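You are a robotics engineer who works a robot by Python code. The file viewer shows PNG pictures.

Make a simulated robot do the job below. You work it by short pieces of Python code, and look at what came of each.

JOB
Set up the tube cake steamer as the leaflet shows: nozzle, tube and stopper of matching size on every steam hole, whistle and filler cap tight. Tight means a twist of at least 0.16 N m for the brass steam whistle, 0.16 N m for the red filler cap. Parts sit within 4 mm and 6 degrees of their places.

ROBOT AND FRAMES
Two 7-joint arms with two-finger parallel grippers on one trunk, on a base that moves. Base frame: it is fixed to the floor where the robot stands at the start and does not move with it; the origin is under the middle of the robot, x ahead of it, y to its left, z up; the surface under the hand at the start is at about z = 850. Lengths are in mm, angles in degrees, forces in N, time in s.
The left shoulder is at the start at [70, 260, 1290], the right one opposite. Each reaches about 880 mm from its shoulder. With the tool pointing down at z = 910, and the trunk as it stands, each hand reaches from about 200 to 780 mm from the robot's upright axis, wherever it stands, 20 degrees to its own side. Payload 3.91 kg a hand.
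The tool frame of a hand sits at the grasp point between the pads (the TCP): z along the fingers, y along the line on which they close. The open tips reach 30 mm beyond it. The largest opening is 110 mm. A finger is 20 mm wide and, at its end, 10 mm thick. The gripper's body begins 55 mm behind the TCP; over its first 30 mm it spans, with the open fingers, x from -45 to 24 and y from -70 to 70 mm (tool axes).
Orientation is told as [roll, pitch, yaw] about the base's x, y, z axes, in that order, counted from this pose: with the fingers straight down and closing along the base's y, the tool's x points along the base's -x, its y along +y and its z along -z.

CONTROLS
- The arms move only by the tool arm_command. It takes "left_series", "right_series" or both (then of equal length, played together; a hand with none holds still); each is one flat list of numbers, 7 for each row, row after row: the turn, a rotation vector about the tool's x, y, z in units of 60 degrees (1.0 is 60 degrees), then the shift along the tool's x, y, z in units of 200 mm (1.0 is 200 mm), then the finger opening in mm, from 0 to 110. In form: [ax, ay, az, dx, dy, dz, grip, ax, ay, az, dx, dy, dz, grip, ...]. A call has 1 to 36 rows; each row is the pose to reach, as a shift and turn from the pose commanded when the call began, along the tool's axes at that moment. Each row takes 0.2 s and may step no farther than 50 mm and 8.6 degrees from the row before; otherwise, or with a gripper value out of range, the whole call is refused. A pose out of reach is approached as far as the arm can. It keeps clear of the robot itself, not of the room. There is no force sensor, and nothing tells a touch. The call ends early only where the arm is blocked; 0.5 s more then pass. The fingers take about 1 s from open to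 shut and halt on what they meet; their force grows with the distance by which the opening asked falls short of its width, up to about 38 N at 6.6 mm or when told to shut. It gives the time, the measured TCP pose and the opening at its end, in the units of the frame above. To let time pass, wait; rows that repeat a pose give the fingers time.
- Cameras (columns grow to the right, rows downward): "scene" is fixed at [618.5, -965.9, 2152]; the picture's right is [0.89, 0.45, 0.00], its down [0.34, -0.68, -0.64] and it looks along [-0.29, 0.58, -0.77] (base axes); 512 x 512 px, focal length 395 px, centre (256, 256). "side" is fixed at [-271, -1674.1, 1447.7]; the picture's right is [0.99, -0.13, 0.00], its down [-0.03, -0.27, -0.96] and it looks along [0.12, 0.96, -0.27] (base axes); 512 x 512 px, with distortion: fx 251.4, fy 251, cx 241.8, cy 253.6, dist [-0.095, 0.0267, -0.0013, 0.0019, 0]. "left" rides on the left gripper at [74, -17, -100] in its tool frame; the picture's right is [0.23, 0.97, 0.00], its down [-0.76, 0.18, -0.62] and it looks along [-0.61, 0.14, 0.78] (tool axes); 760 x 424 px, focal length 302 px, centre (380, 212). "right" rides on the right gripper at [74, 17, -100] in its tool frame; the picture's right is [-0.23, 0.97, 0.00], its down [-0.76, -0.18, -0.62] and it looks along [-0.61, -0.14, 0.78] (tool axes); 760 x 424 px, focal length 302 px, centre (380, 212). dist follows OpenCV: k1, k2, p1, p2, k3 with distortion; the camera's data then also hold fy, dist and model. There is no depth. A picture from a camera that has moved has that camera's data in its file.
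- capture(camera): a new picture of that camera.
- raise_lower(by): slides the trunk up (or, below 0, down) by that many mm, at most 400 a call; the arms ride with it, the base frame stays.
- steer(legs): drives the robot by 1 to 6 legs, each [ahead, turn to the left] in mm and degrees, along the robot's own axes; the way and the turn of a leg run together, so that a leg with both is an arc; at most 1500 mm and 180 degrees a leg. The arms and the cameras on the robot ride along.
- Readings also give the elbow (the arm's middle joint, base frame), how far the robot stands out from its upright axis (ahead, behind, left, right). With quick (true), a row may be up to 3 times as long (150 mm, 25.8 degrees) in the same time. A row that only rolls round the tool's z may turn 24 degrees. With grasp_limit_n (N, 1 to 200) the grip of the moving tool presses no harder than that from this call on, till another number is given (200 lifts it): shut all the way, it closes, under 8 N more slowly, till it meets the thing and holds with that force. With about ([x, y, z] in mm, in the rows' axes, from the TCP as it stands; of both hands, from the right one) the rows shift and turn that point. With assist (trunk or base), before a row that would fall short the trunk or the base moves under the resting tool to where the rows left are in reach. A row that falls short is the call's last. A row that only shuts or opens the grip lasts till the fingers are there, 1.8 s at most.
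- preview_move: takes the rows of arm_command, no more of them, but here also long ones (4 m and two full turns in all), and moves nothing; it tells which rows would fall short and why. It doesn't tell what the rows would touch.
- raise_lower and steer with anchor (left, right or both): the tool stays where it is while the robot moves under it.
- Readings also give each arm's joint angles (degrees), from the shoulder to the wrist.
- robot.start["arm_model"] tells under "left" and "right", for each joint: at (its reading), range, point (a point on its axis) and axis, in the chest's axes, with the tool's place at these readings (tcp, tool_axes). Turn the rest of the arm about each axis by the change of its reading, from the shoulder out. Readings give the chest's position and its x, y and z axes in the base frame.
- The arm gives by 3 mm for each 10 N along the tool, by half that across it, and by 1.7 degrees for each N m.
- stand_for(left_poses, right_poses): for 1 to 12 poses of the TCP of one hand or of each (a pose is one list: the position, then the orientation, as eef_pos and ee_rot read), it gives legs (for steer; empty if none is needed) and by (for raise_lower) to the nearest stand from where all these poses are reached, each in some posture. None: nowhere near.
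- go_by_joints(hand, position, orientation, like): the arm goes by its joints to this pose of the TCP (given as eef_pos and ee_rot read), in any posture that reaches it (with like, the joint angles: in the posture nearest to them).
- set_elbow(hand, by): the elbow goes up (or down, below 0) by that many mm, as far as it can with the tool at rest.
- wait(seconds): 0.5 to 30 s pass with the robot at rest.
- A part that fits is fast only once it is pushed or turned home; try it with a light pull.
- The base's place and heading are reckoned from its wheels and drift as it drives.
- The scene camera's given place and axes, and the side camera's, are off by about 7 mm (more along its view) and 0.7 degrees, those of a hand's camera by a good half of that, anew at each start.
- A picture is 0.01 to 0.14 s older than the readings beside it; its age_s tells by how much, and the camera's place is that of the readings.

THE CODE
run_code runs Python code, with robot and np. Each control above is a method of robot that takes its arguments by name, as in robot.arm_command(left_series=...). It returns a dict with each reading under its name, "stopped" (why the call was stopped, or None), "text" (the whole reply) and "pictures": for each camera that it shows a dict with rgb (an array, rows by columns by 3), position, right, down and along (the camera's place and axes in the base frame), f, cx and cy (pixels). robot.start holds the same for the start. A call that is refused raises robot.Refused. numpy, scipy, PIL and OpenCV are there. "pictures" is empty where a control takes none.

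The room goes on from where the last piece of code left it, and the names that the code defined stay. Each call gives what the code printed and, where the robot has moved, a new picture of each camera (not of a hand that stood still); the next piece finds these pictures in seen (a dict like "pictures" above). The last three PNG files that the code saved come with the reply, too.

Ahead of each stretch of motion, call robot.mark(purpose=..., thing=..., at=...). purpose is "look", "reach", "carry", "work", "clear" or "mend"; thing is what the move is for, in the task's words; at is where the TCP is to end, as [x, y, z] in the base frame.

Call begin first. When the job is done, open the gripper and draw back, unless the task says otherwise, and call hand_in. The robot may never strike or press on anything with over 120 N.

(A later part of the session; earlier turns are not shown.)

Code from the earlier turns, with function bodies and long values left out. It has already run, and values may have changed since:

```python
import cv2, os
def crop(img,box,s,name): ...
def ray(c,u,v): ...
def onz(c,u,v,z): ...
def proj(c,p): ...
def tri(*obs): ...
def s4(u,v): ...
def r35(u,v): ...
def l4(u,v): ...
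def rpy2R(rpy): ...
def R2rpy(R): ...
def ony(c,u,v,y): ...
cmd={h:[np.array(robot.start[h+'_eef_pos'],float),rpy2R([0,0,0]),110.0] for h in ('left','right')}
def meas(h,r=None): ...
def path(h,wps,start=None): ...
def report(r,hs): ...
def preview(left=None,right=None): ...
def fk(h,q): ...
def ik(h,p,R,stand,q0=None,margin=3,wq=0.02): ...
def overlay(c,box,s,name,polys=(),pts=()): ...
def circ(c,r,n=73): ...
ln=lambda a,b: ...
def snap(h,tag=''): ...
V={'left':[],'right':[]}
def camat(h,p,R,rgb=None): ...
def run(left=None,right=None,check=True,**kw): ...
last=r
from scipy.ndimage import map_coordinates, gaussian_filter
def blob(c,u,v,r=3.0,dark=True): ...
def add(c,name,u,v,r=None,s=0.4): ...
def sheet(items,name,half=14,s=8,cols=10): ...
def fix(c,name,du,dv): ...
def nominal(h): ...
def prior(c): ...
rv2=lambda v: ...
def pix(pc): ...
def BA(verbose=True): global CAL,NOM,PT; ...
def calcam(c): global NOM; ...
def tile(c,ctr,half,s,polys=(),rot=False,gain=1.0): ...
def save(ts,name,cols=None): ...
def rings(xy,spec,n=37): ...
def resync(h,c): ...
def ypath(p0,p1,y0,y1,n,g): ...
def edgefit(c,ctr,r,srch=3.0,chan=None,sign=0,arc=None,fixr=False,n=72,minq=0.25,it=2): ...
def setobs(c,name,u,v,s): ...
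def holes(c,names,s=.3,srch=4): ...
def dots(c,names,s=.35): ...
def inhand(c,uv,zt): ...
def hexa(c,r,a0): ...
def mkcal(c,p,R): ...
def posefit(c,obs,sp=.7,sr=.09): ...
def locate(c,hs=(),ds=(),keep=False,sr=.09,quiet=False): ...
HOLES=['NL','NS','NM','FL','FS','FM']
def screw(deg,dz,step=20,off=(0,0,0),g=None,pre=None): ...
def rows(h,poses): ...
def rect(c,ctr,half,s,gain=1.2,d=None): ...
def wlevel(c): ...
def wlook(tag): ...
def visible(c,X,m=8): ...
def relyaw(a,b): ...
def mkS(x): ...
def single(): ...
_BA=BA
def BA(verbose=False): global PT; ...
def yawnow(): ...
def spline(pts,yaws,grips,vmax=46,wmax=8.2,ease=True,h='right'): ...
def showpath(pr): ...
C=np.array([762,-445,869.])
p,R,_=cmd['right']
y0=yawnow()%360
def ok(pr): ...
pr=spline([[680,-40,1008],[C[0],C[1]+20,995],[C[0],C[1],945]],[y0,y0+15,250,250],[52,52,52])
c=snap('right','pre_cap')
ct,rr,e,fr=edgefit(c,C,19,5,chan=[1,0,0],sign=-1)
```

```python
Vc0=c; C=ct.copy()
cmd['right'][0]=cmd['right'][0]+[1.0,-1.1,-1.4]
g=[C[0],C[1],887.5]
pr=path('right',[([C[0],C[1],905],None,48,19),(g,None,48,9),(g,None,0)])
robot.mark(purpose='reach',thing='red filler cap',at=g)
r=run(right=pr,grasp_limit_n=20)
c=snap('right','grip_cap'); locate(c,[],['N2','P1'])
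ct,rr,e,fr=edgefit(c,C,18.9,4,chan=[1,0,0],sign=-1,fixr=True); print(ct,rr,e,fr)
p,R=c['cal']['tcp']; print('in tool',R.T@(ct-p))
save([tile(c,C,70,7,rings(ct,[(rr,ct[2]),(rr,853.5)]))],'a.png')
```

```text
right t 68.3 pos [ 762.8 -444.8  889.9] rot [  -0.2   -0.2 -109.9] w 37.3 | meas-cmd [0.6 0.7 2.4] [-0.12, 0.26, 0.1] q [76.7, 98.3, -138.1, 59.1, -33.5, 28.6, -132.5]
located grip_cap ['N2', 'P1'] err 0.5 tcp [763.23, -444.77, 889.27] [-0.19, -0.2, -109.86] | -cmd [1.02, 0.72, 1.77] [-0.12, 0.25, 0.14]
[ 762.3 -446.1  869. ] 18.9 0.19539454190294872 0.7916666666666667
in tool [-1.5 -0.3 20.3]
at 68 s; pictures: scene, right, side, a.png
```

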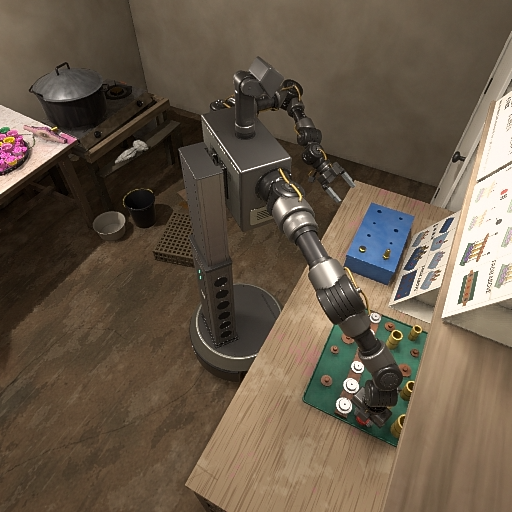

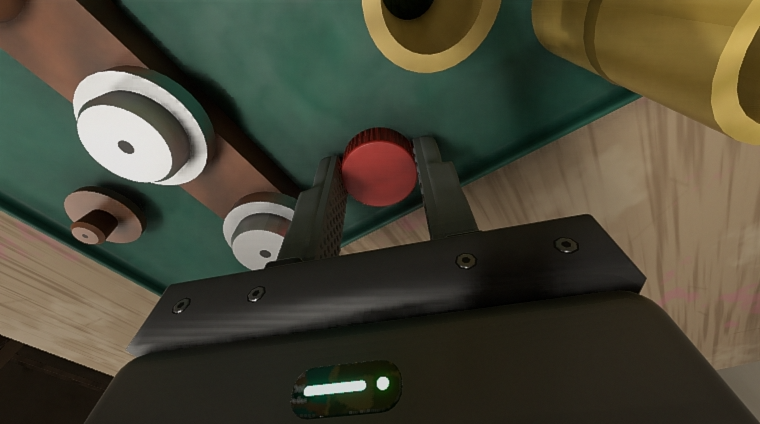

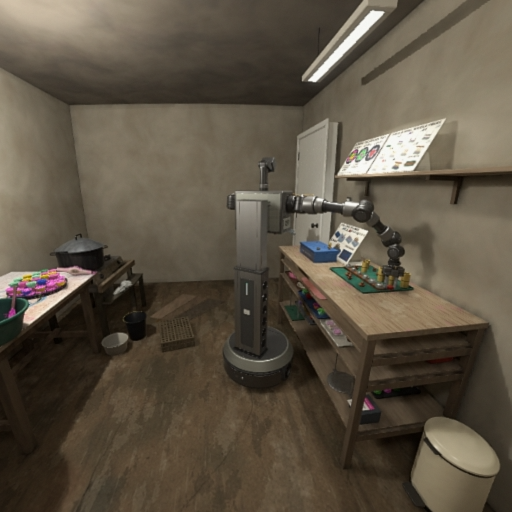

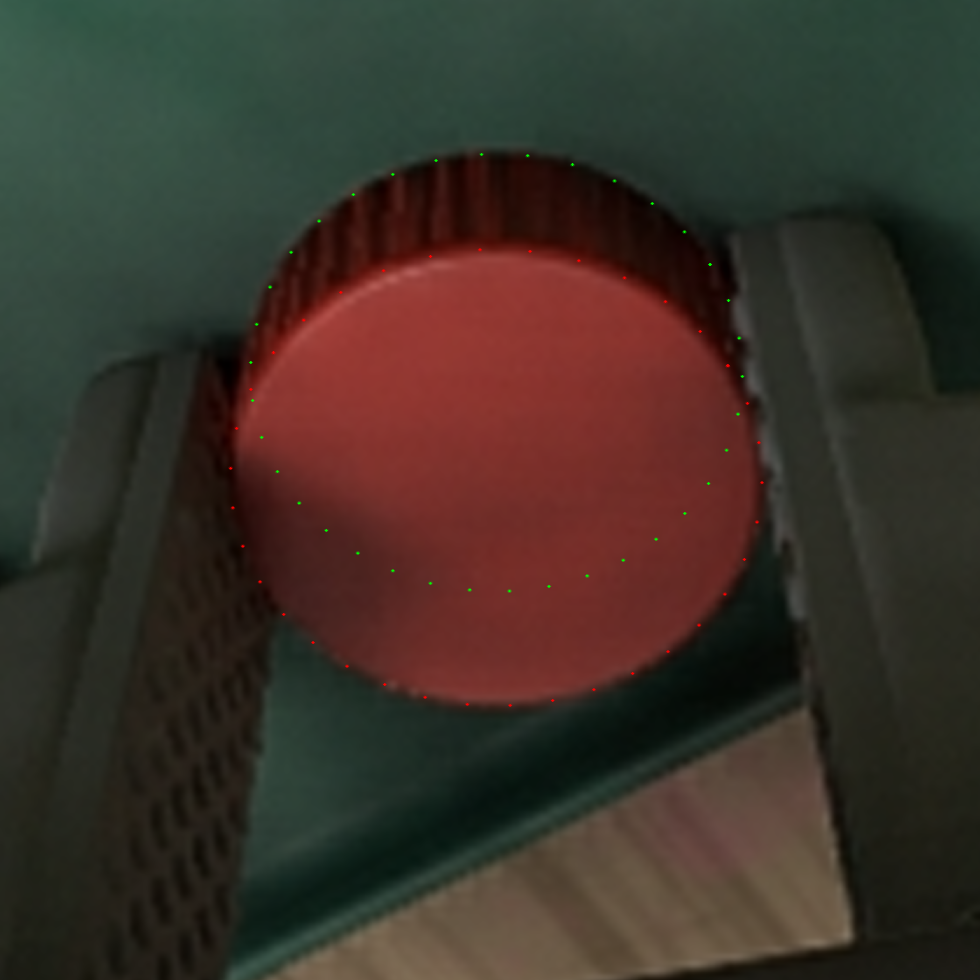

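```python
Vc1=c; CAPT=R.T@(ct-p)
cmd['right'][0]=cmd['right'][0]+[1.0,0.5,1.2]
NK=np.array([551.6,152.7,958.])
p=cmd['right'][0]
yf=383; t=NK-rpy2R([0,0,yf])@np.array([CAPT[0],CAPT[1],0])
pr=spline([[p[0],p[1],960],[735,-380,1000],[625,-50,1008],[t[0],t[1],1020]],[250,250,262,335,yf],[0,0,0,0])
pr+=[pr[-1]]
print(len(pr),ok(pr)[1])
robot.mark(purpose='carry',thing='red filler cap',at=[t[0],t[1],1020])
r=run(right=pr)
c=snap('right','hover_neck'); cl=snap('left','hover_neck'); locate(c,HOLES,['N4','N5','N6','P4','P3'],keep=True); locate(cl,HOLES)
p,R=c['cal']['tcp']; ct=p+R@CAPT
ct,rr,e,fr=edgefit(c,ct,18.9,4,chan=[1,0,0],sign=-1,fixr=True); print(ct,rr,e,fr,'in tool',R.T@(ct-p))
save([tile(c,ct,70,6,rings(ct,[(rr,ct[2]),(rr,ct[2]-15.5)])+rings(NK,[(14,943.6),(14,958)])),rect(cl,NK+[0,0,17],(38,38),11)],'a.png')
```

```text
21 every row is in reach
right t 72.9 pos [ 548.3  151.1 1018.7] rot [ 0.3 -0.1 23.1] w 37.3 | meas-cmd [-1.8 -1.3 -1.3] [0.32, 0.03, 0.1] q [100.5, 45.5, -113.8, 125.2, -72.3, -3.2, -163.2]
located hover_neck ['NL', 'NS', 'NM', 'N5', 'N6', 'P4'] err 0.6 tcp [548.97, 151.5, 1019.03] [0.18, -0.05, 23.11] | -cmd [-1.13, -0.91, -0.97] [0.19, 0.03, 0.11]
located hover_neck ['NL', 'NS', 'NM', 'FL', 'FS', 'FM'] err 0.8 tcp [384.19, 332.0, 1062.71] [-0.32, -58.97, -11.67] | -cmd [-0.81, 2.0, -2.29] [-0.16, 0.06, 0.06]
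[550.3 151.9 998.8] 18.9 0.6048758892401672 0.375 in tool [-1.4 -0.2 20.3]
at 73 s; pictures: scene, right, side, a.png
```

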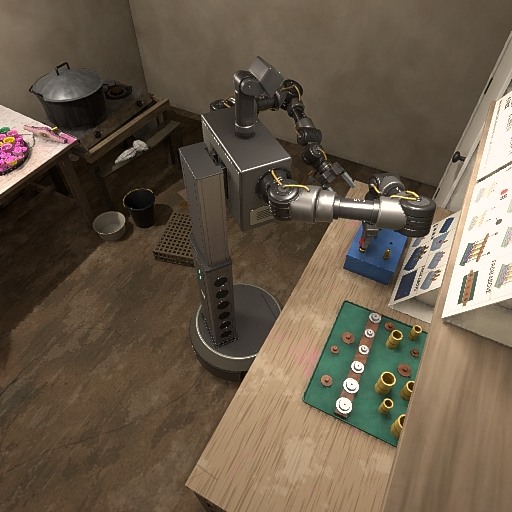

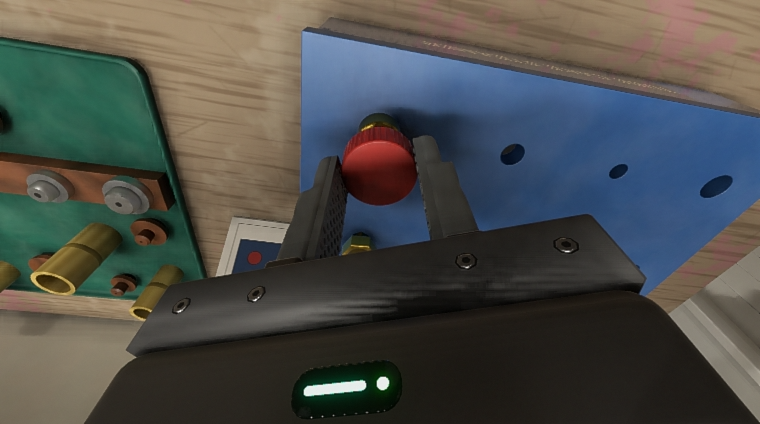

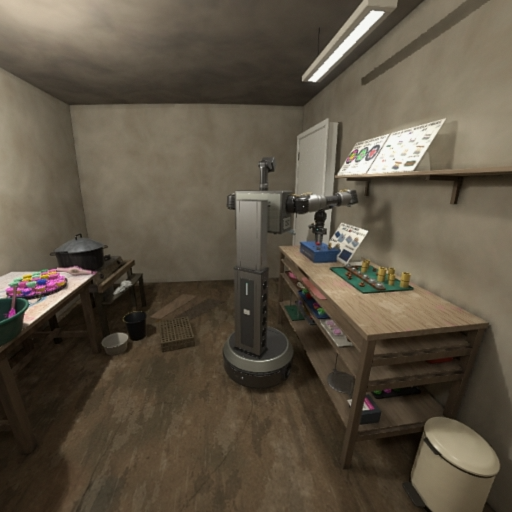

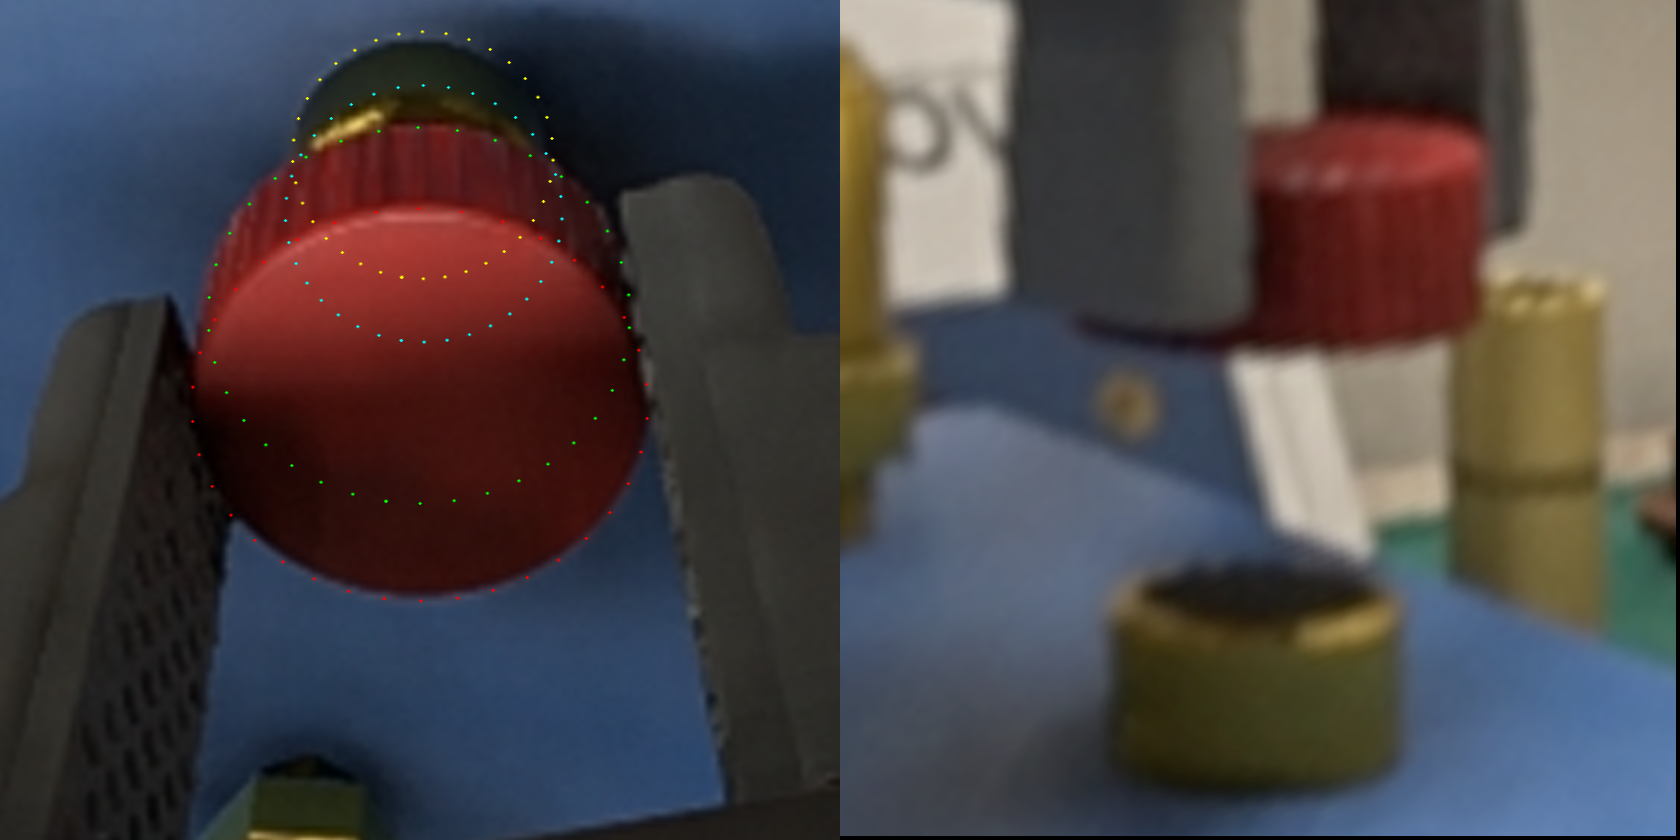

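```python
NK=np.array([552.05,152.45,958.])
cmd['right'][0]=cmd['right'][0]+[-1.0,-0.7,-0.6]
CAPT=np.array([-1.4,-0.2,20.3]); t=NK-cmd['right'][1]@np.array([CAPT[0],CAPT[1],0])
pr=path('right',[([t[0],t[1],1000],None,0,10),([t[0],t[1],986],None,0,3.6)])
robot.mark(purpose='carry',thing='red filler cap',at=[t[0],t[1],986])
r=run(right=pr)
def caplook(tag):
    c=snap('right',tag); cl=snap('left',tag); locate(c,HOLES,['N4','N5','N6','P4','P3'],sr=.3); locate(cl,HOLES)
    im=rect(cl,NK+[0,0,-2],(30,22),14).copy()
    for z in (945,950,955,960,965): y=int((956+22-z)*14); cv2.line(im,(0,y),(70,y),(255,255,0),1)
    save([tile(c,(379,163),51,6,gain=1.5),im],'a.png'); return c,cl
c,cl=caplook('on_neck')
```

```text
right t 74.3 pos [550.  151.4 987.9] rot [ 0.1 -0.1 23. ] w 37.4 | meas-cmd [-0.7 -0.7  1.9] [0.13, -0.05, 0.0] q [96.1, 45.0, -114.7, 122.6, -70.4, -7.3, -165.3]
located on_neck ['NM', 'N6', 'P4'] err 0.4 tcp [550.94, 151.66, 987.87] [0.13, -0.22, 23.06] | -cmd [0.26, -0.43, 1.87] [0.21, -0.15, 0.06]
located on_neck ['NL', 'NS', 'NM', 'FL', 'FS', 'FM'] err 0.7 tcp [384.39, 332.21, 1062.32] [-0.37, -58.97, -11.57] | -cmd [-0.61, 2.21, -2.68] [-0.18, 0.07, 0.11]
at 74 s; pictures: scene, right, side, a.png
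```

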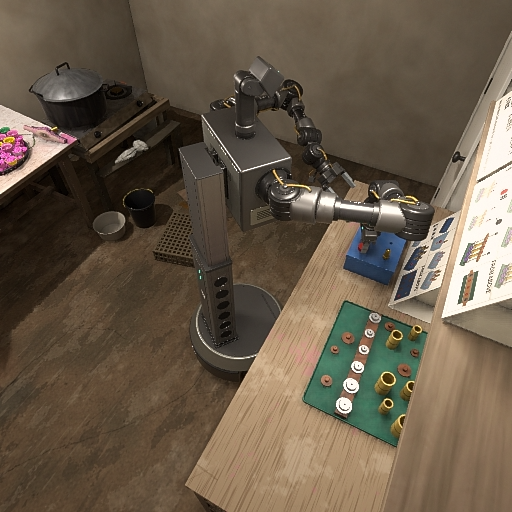

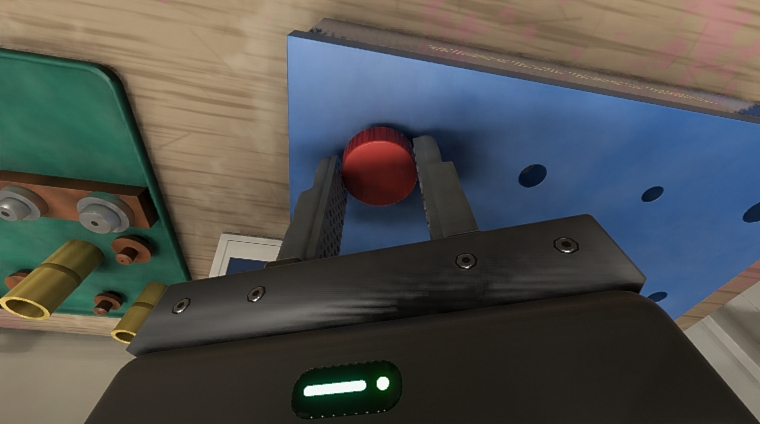

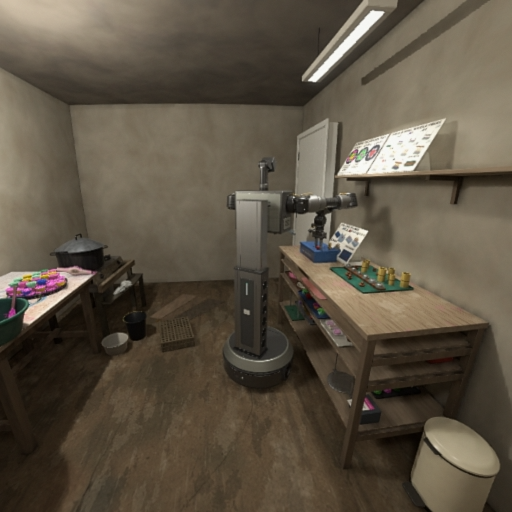

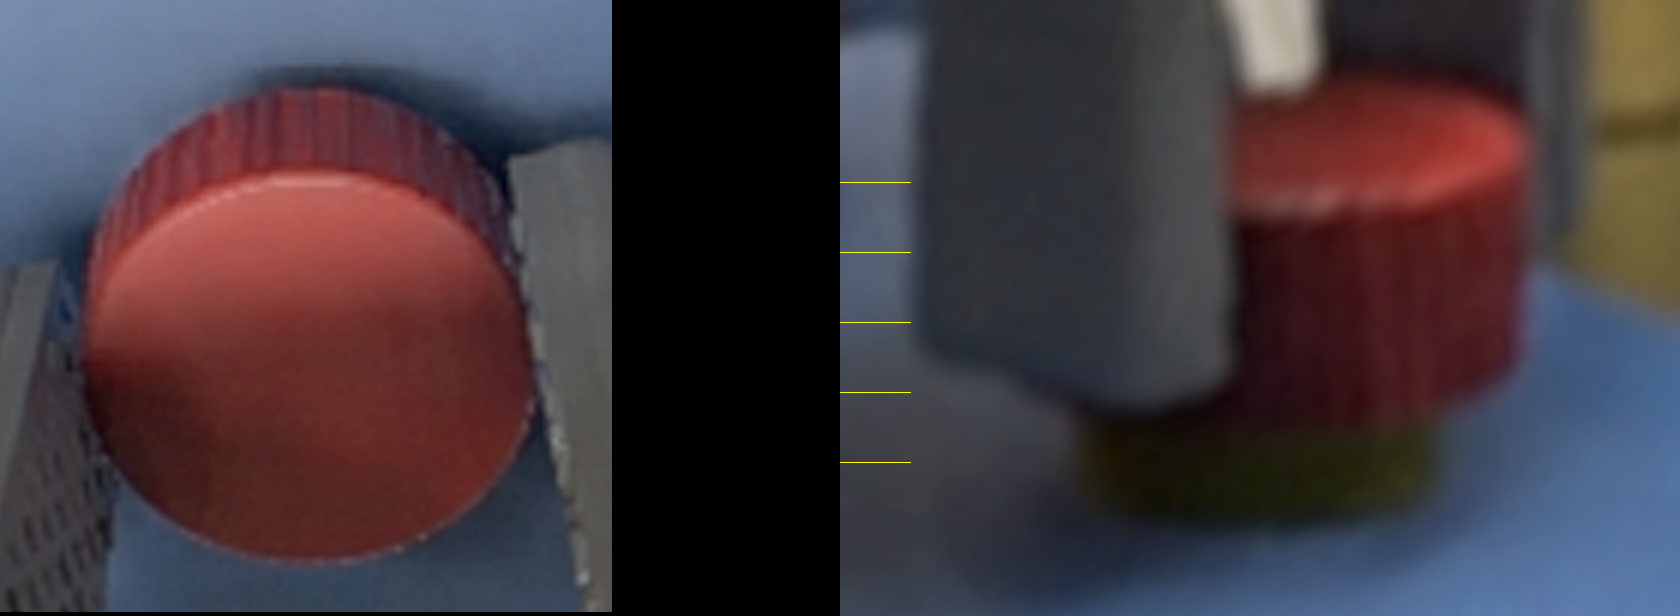

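```python
offc=(CAPT[0],CAPT[1],0)
pr=screw(180,1.5,18,offc)
robot.mark(purpose='work',thing='red filler cap',at=pr[-1][0].tolist())
try: r=run(right=pr)
except robot.Refused as e: print('refused',e)
c,cl=caplook('cap1')
```

```text
right t 76.8 pos [552.3 153.9 986. ] rot [   0.    0. -157.] w 37.3 | meas-cmd [-1.1  1.1  1.5] [0.0, 0.0, 0.0] q [93.1, 45.6, -111.8, 121.3, -71.9, -8.2, 13.2]
located cap1 ['NS', 'NM'] err 0.3 tcp [552.69, 152.88, 986.04] [0.01, 0.01, -156.93] | -cmd [-0.73, 0.07, 1.54] [-0.01, -0.02, 0.07]
located cap1 ['NL', 'NS', 'NM', 'FL', 'FS', 'FM'] err 0.7 tcp [383.68, 332.22, 1062.34] [-0.38, -58.96, -11.57] | -cmd [-1.32, 2.22, -2.66] [-0.18, 0.08, 0.11]
at 77 s; pictures: scene, right, side, a.png
```

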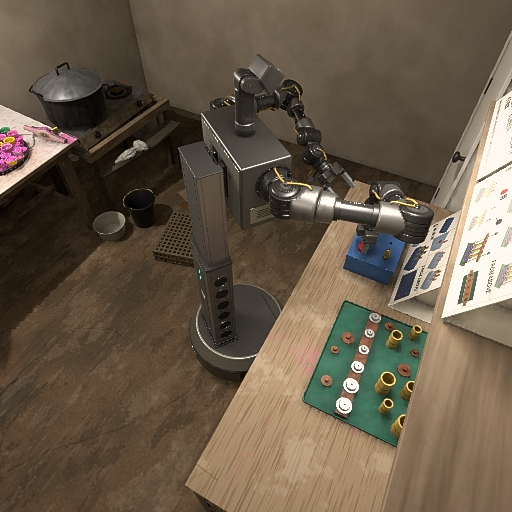

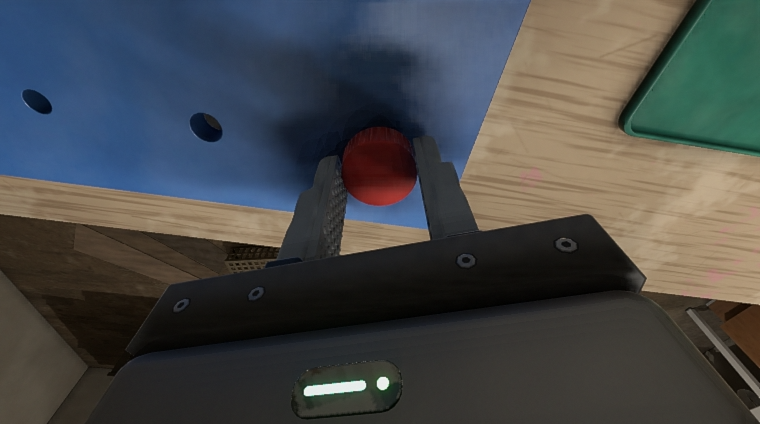

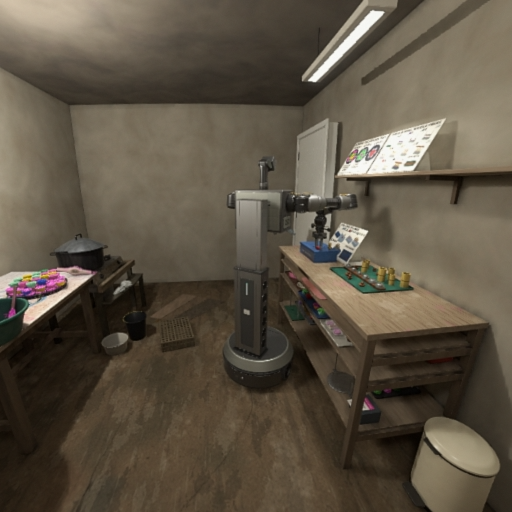

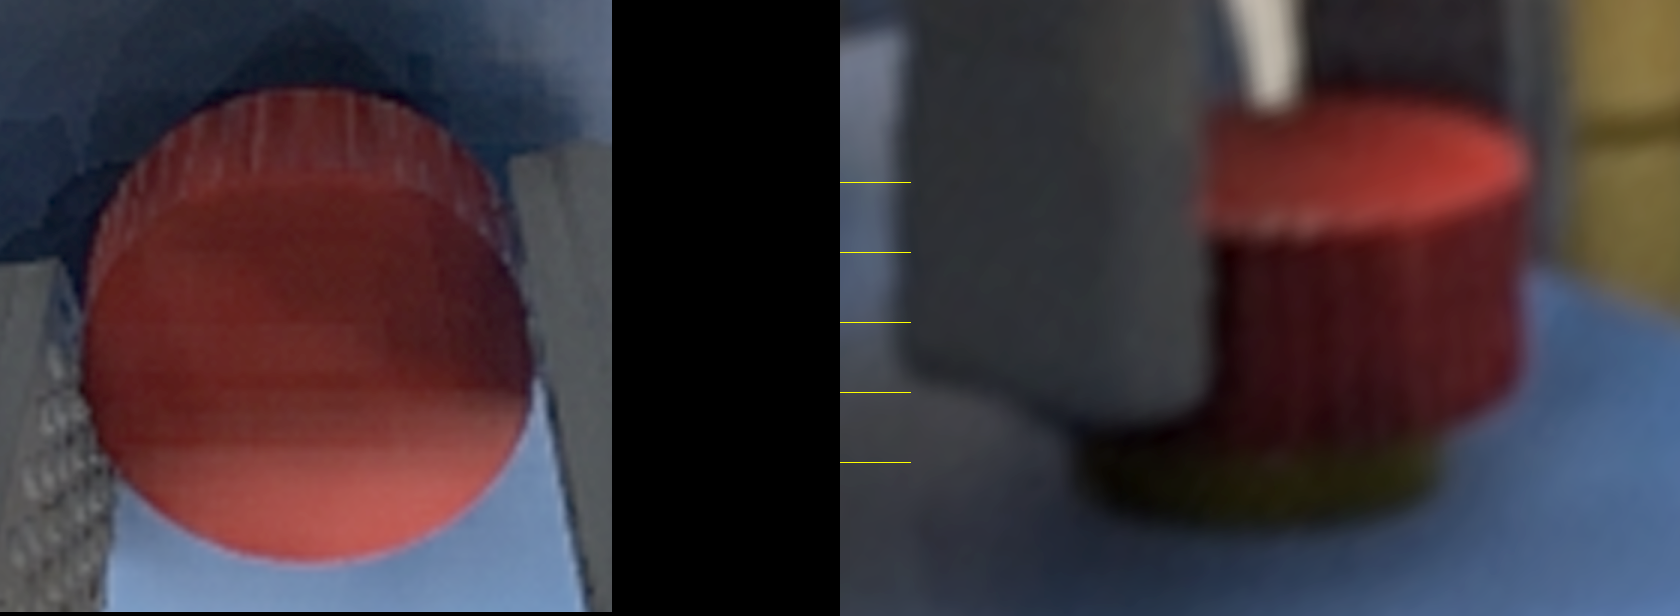

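```python
r=run(right=screw(152,1.2,17,offc))
c,cl=caplook('cap2')
```

```text
right t 78.9 pos [551.6 152.1 985.4] rot [-0.2 -0.2 51. ] w 37.3 | meas-cmd [0.6 0.6 2.1] [0.03, -0.28, -0.0] q [88.0, 45.8, -108.2, 119.9, -73.7, -11.1, 164.2]
located cap2 [] err 0 tcp [550.94, 152.19, 985.08] [-0.26, -0.14, 50.97] | -cmd [-0.07, 0.7, 1.78] [-0.05, -0.29, -0.03]
located cap2 ['NL', 'NS', 'NM', 'FL', 'FS', 'FM'] err 0.6 tcp [384.1, 332.15, 1062.54] [-0.36, -58.98, -11.62] | -cmd [-0.9, 2.15, -2.46] [-0.18, 0.06, 0.07]
at 79 s; pictures: scene, right, side, a.png
```

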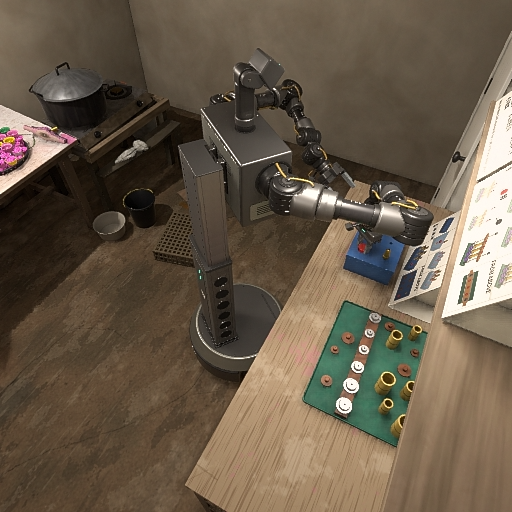

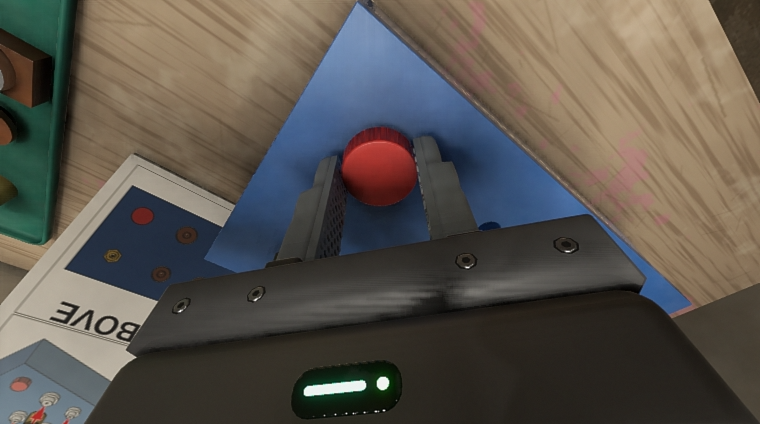

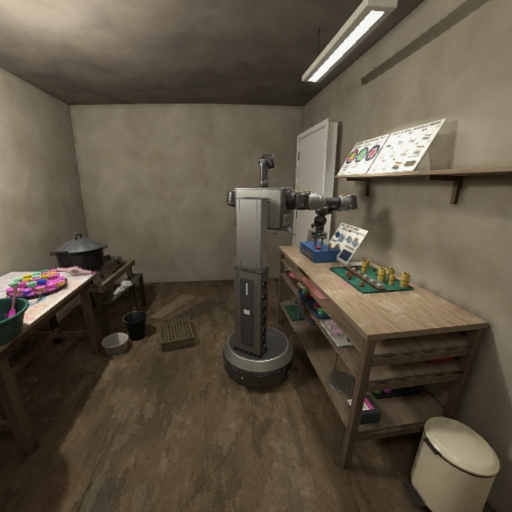

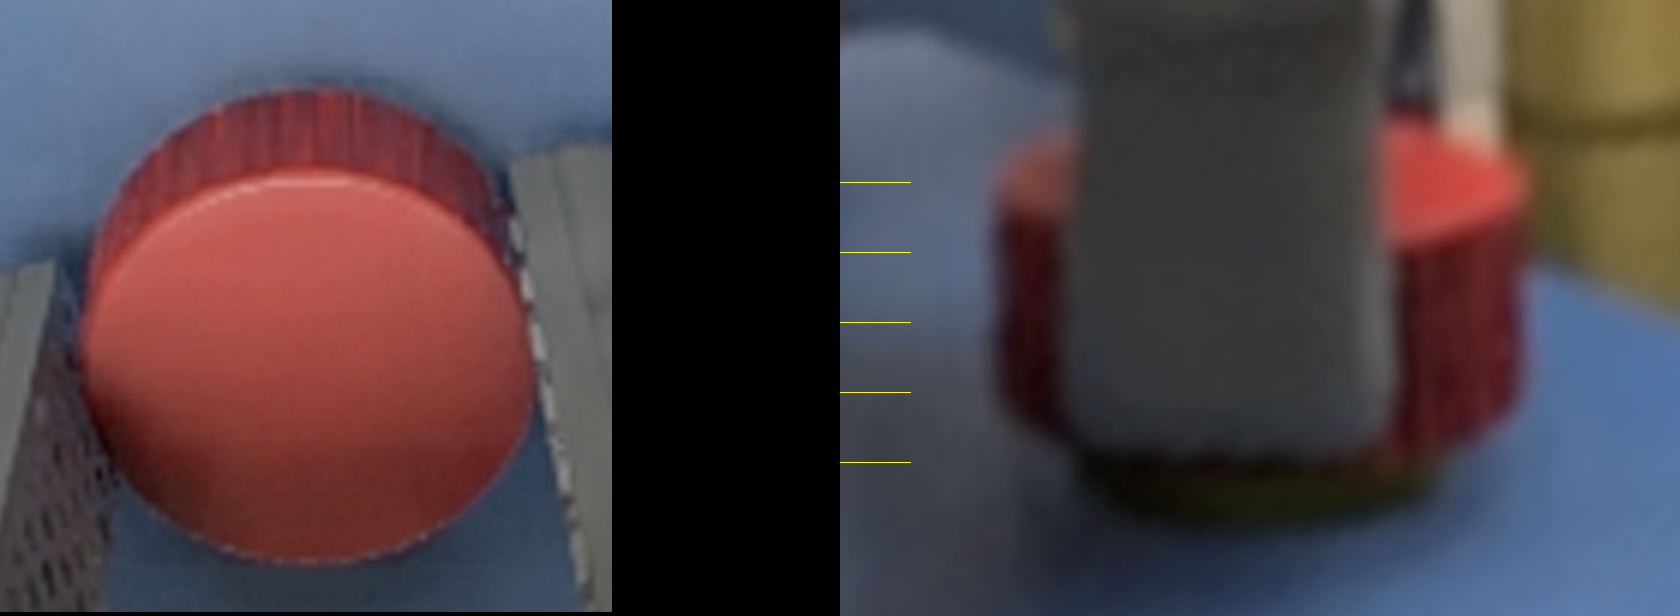

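```python
p,R,_=cmd['right']; ax=p+R@np.array(offc)
pre=[(p+[0,0,1.5],R,0),(p+[0,0,1.5],R,50)]
pr=screw(-322,0,23,pre=pre)
for i in range(2,len(pr)): pr[i]=(pr[i][0]+(ax-p)*(i-1)/(len(pr)-2),pr[i][1],pr[i][2])
pr=pr+[(pr[-1][0],pr[-1][1],0)]
pr=screw(170,2.0,17,pre=pr)
r=run(right=pr)
c,cl=caplook('cap3')
```

```text
right t 86.2 pos [551.5 154.  982.4] rot [   0.    -0.1 -157.1] w 36.8 | meas-cmd [-0.5  1.6 -0.4] [-0.04, 0.09, -0.1] q [91.7, 44.3, -115.9, 119.1, -67.6, -10.5, 11.7]
located cap3 ['NS', 'NM'] err 0.3 tcp [551.54, 152.67, 982.51] [-0.05, -0.06, -157.09] | -cmd [-0.51, 0.22, -0.29] [0.02, 0.08, -0.09]
located cap3 ['NL', 'NS', 'NM', 'FL', 'FS', 'FM'] err 0.8 tcp [383.8, 331.85, 1062.37] [-0.34, -58.98, -11.66] | -cmd [-1.2, 1.85, -2.63] [-0.17, 0.05, 0.05]
at 86 s; pictures: scene, right, side, a.png
```

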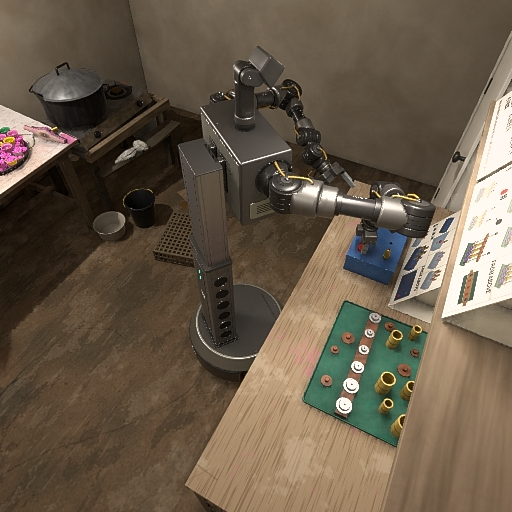

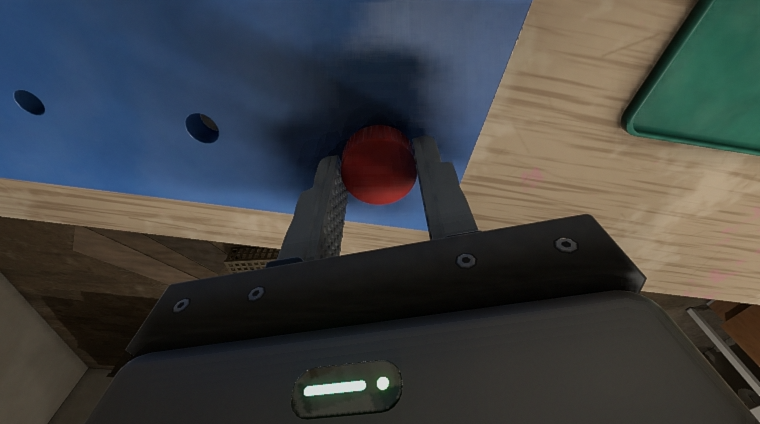

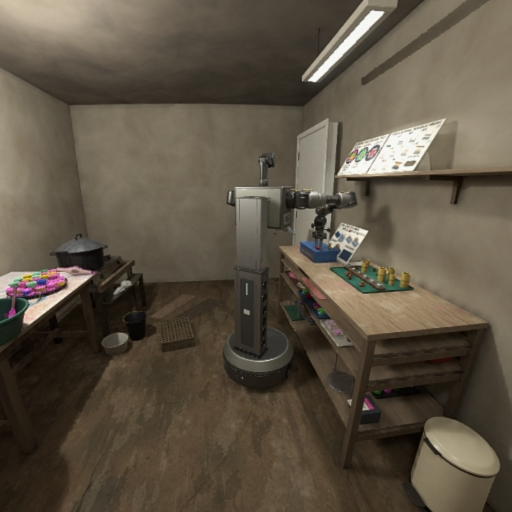

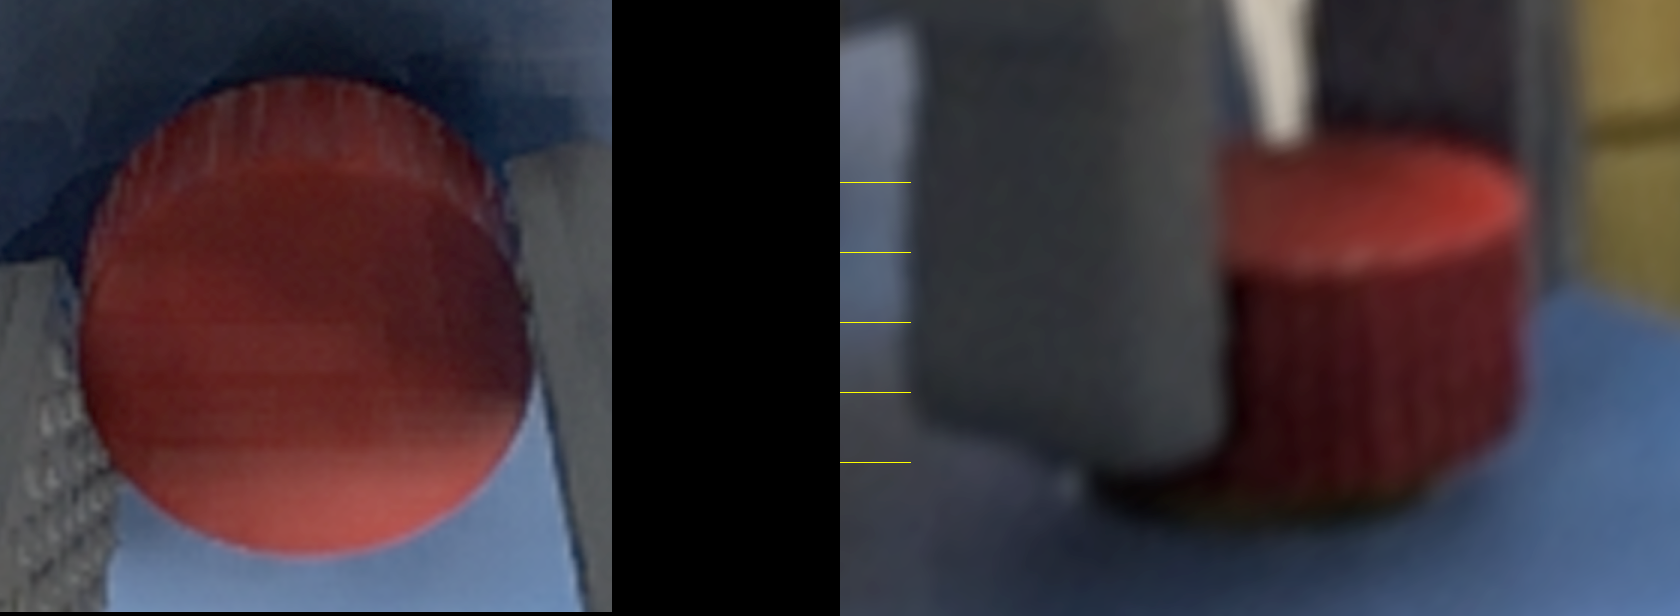

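```python
r=run(right=screw(70,0.5,10))
c,cl=caplook('cap4')
```

```text
right t 87.9 pos [551.5 153.5 982.5] rot [ -0.1  -0.1 133.1] w 36.8 | meas-cmd [-0.5  1.1  0.2] [0.14, -0.0, 0.1] q [88.0, 45.3, -111.1, 118.6, -70.6, -11.9, 80.8]
located cap4 ['FS'] err 0.1 tcp [551.13, 153.28, 982.57] [-0.14, -0.03, 132.87] | -cmd [-0.92, 0.83, 0.27] [0.12, -0.08, -0.13]
located cap4 ['NL', 'NS', 'NM', 'FL', 'FS', 'FM'] err 0.9 tcp [383.9, 332.09, 1062.49] [-0.37, -58.97, -11.59] | -cmd [-1.1, 2.09, -2.51] [-0.18, 0.07, 0.09]
at 88 s; pictures: scene, right, side, a.png
```

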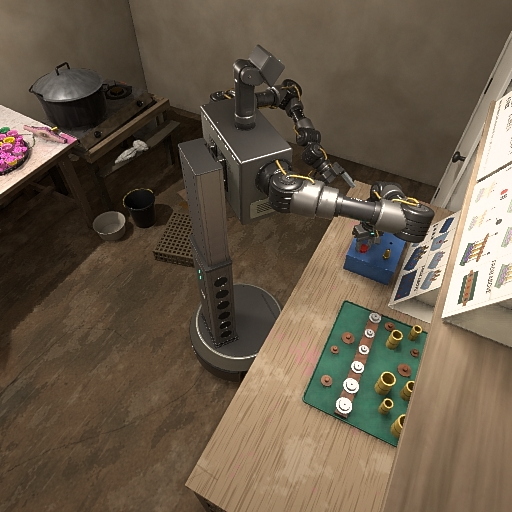

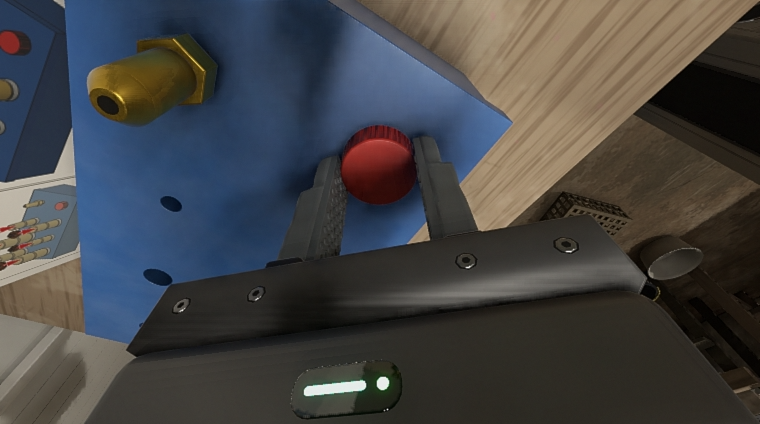

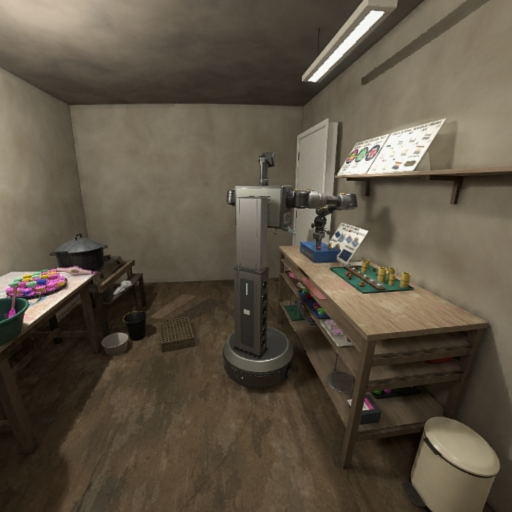

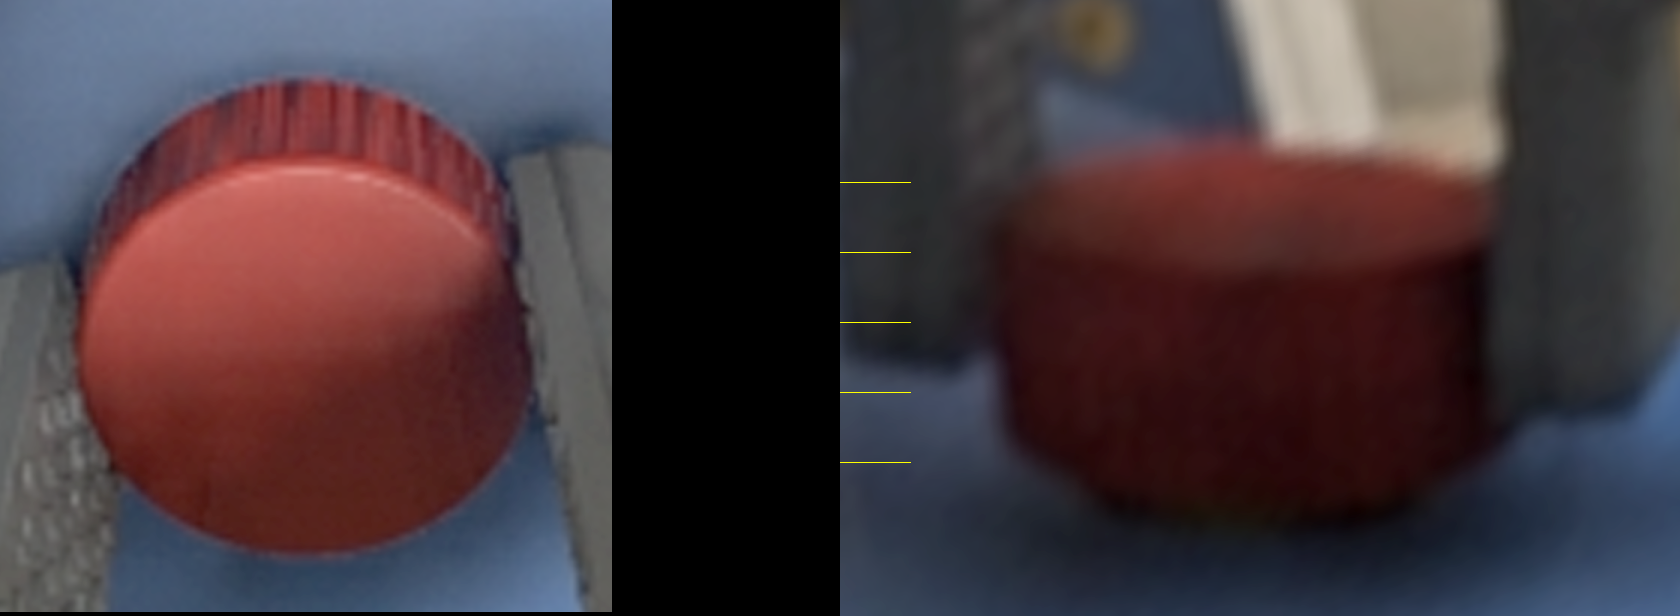

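```python
Vcap4=c
r=run(right=screw(84,0.7,10.5))
c,cl=caplook('cap5')
def ribs(c):
    t,Q=CAL['right']; cc=dict(position=t,right=Q[:,0],down=Q[:,1],along=Q[:,2],f=301.6,cx=380.,cy=212.)
    a=np.radians(np.arange(-60,60,.1)+13); z=np.arange(23,34,.1); A,Z=np.meshgrid(a,z)
    X=np.stack([18.9*np.cos(A)-.2,18.9*np.sin(A)-.2,Z],-1); uv=proj(cc,X.reshape(-1,3)).reshape(A.shape+(2,))-.5
    im=cv2.remap(c['rgb'],uv[...,0].astype(np.float32),uv[...,1].astype(np.float32),cv2.INTER_CUBIC).astype(float)[...,0]
    im=im/gaussian_filter(im,60); return np.repeat(np.clip((im-1)*400+128,0,255).astype(np.uint8)[...,None],3,2)
RV={c['tag']:c for c in V['right']}
save([ribs(RV[k]) for k in ('on_neck','cap1','cap2','cap3','cap4','cap5')],'b.png',1)
```

```text
right t 89.8 pos [551.7 152.9 982. ] rot [-0.1 -0.1 49.1] w 36.8 | meas-cmd [-0.3  0.5  0.4] [0.01, -0.14, 0.1] q [87.8, 45.3, -110.2, 118.7, -71.5, -11.7, 165.0]
located cap5 [] err 0 tcp [551.29, 152.96, 982.18] [-0.06, -0.05, 49.08] | -cmd [-0.76, 0.51, 0.58] [0.0, -0.08, 0.08]
located cap5 ['NL', 'NS', 'NM', 'FL', 'FS', 'FM'] err 0.9 tcp [383.93, 332.24, 1062.61] [-0.36, -58.99, -11.61] | -cmd [-1.07, 2.24, -2.39] [-0.18, 0.05, 0.08]
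at 90 s; pictures: scene, right, side, a.png, b.png
```

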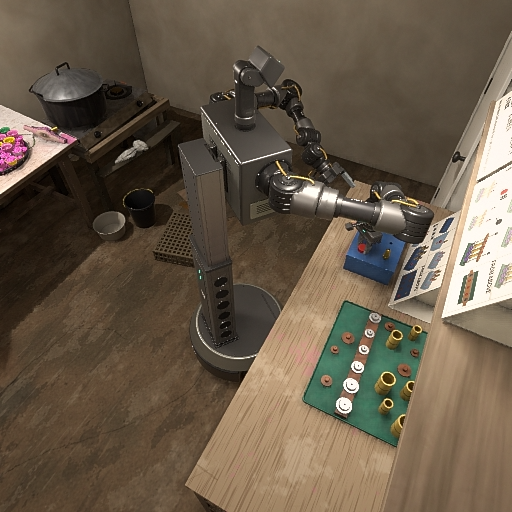

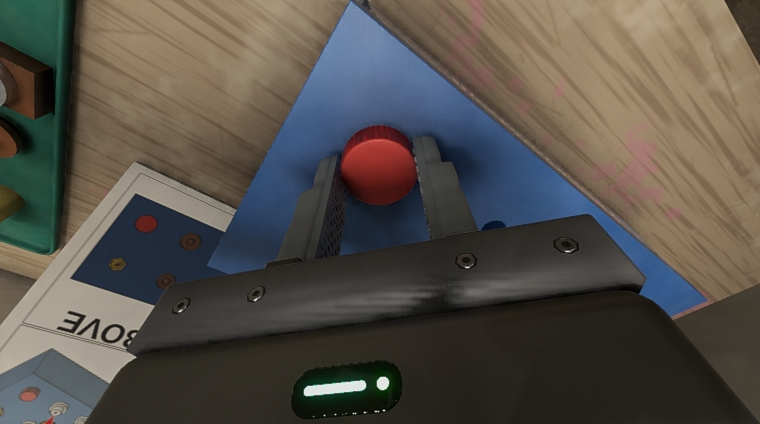

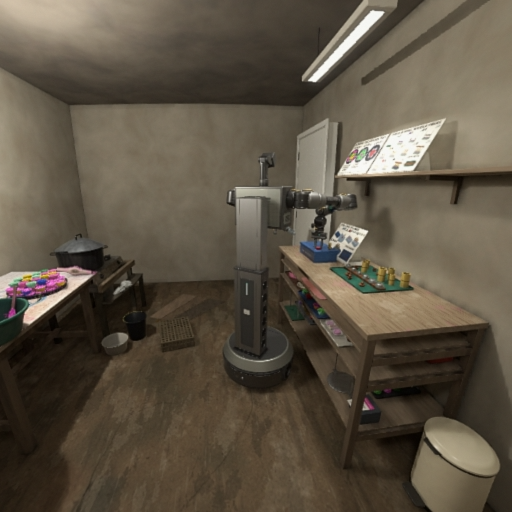

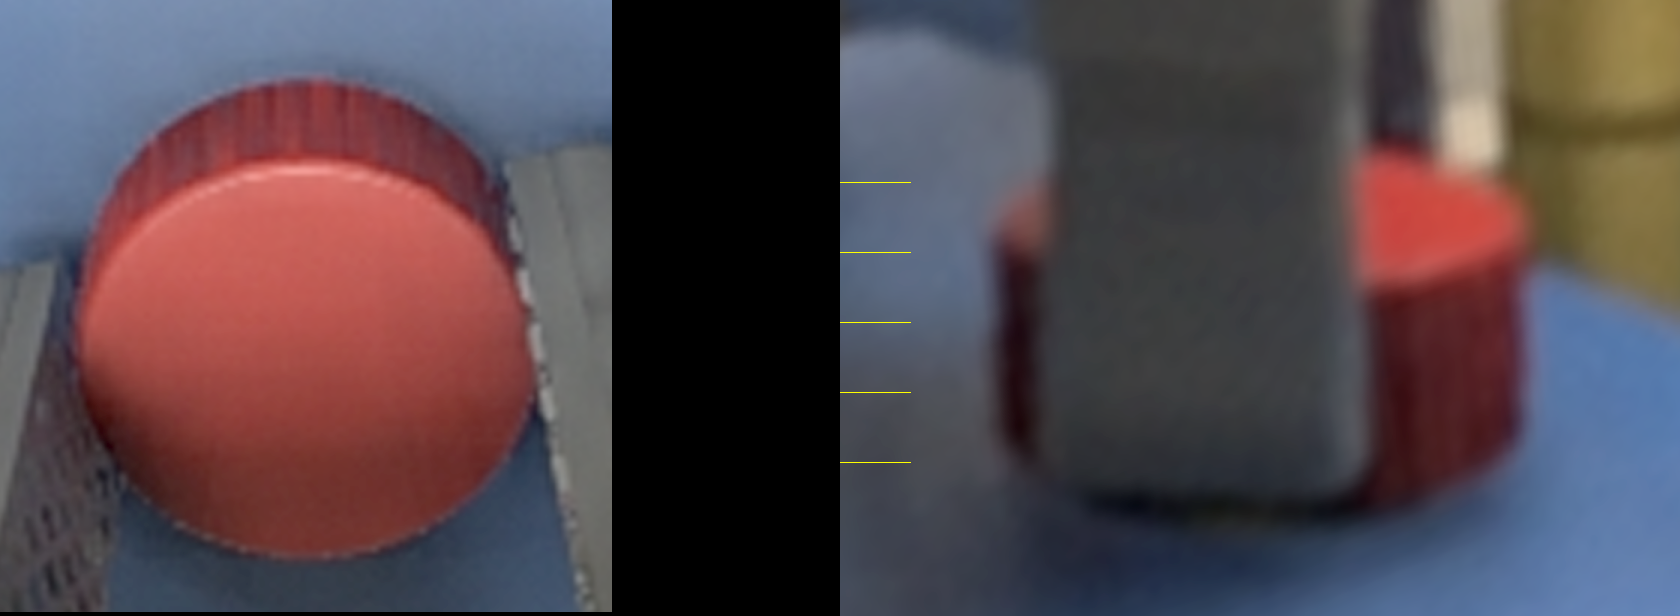

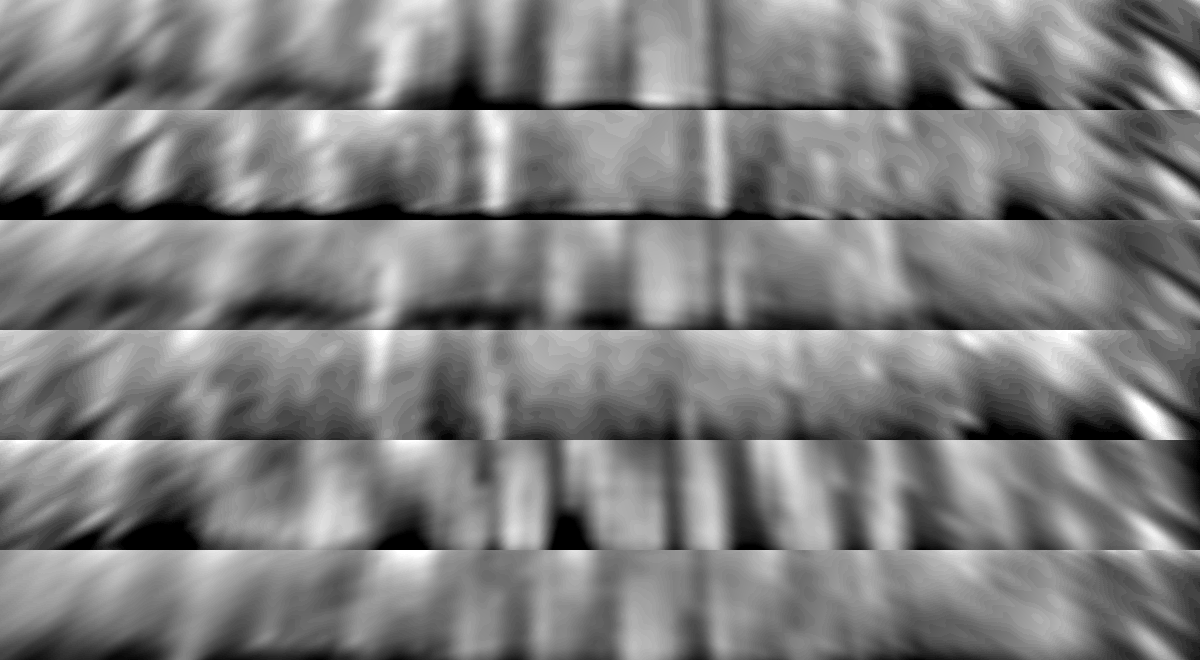

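```python
p,R,_=cmd['right']
pre=[(p+[0,0,.4],R,50)]
pr=screw(-207,0,23,pre=pre)
pr=pr+[(pr[-1][0],pr[-1][1],0)]
pr=screw(95,1.0,9.5,pre=pr)
r=run(right=pr)
c,cl=caplook('cap6')
```

```text
right t 96.4 pos [552.  152.7 982. ] rot [  0.   -0.2 162.4] w 37.3 | meas-cmd [-0.   0.2  1. ] [0.06, 0.19, 1.4] q [91.4, 44.4, -115.9, 118.8, -67.2, -10.7, 51.9]
located cap6 ['NL', 'NS', 'NM', 'FL', 'FS'] err 0.3 tcp [552.2, 152.45, 981.55] [-0.05, -0.19, 162.46] | -cmd [0.15, -0.0, 0.55] [0.11, 0.17, 1.46]
located cap6 ['NL', 'NS', 'NM', 'FL', 'FS', 'FM'] err 0.8 tcp [384.13, 332.11, 1062.36] [-0.36, -58.97, -11.6] | -cmd [-0.87, 2.11, -2.64] [-0.18, 0.07, 0.09]
at 96 s; pictures: scene, right, side, a.png
```

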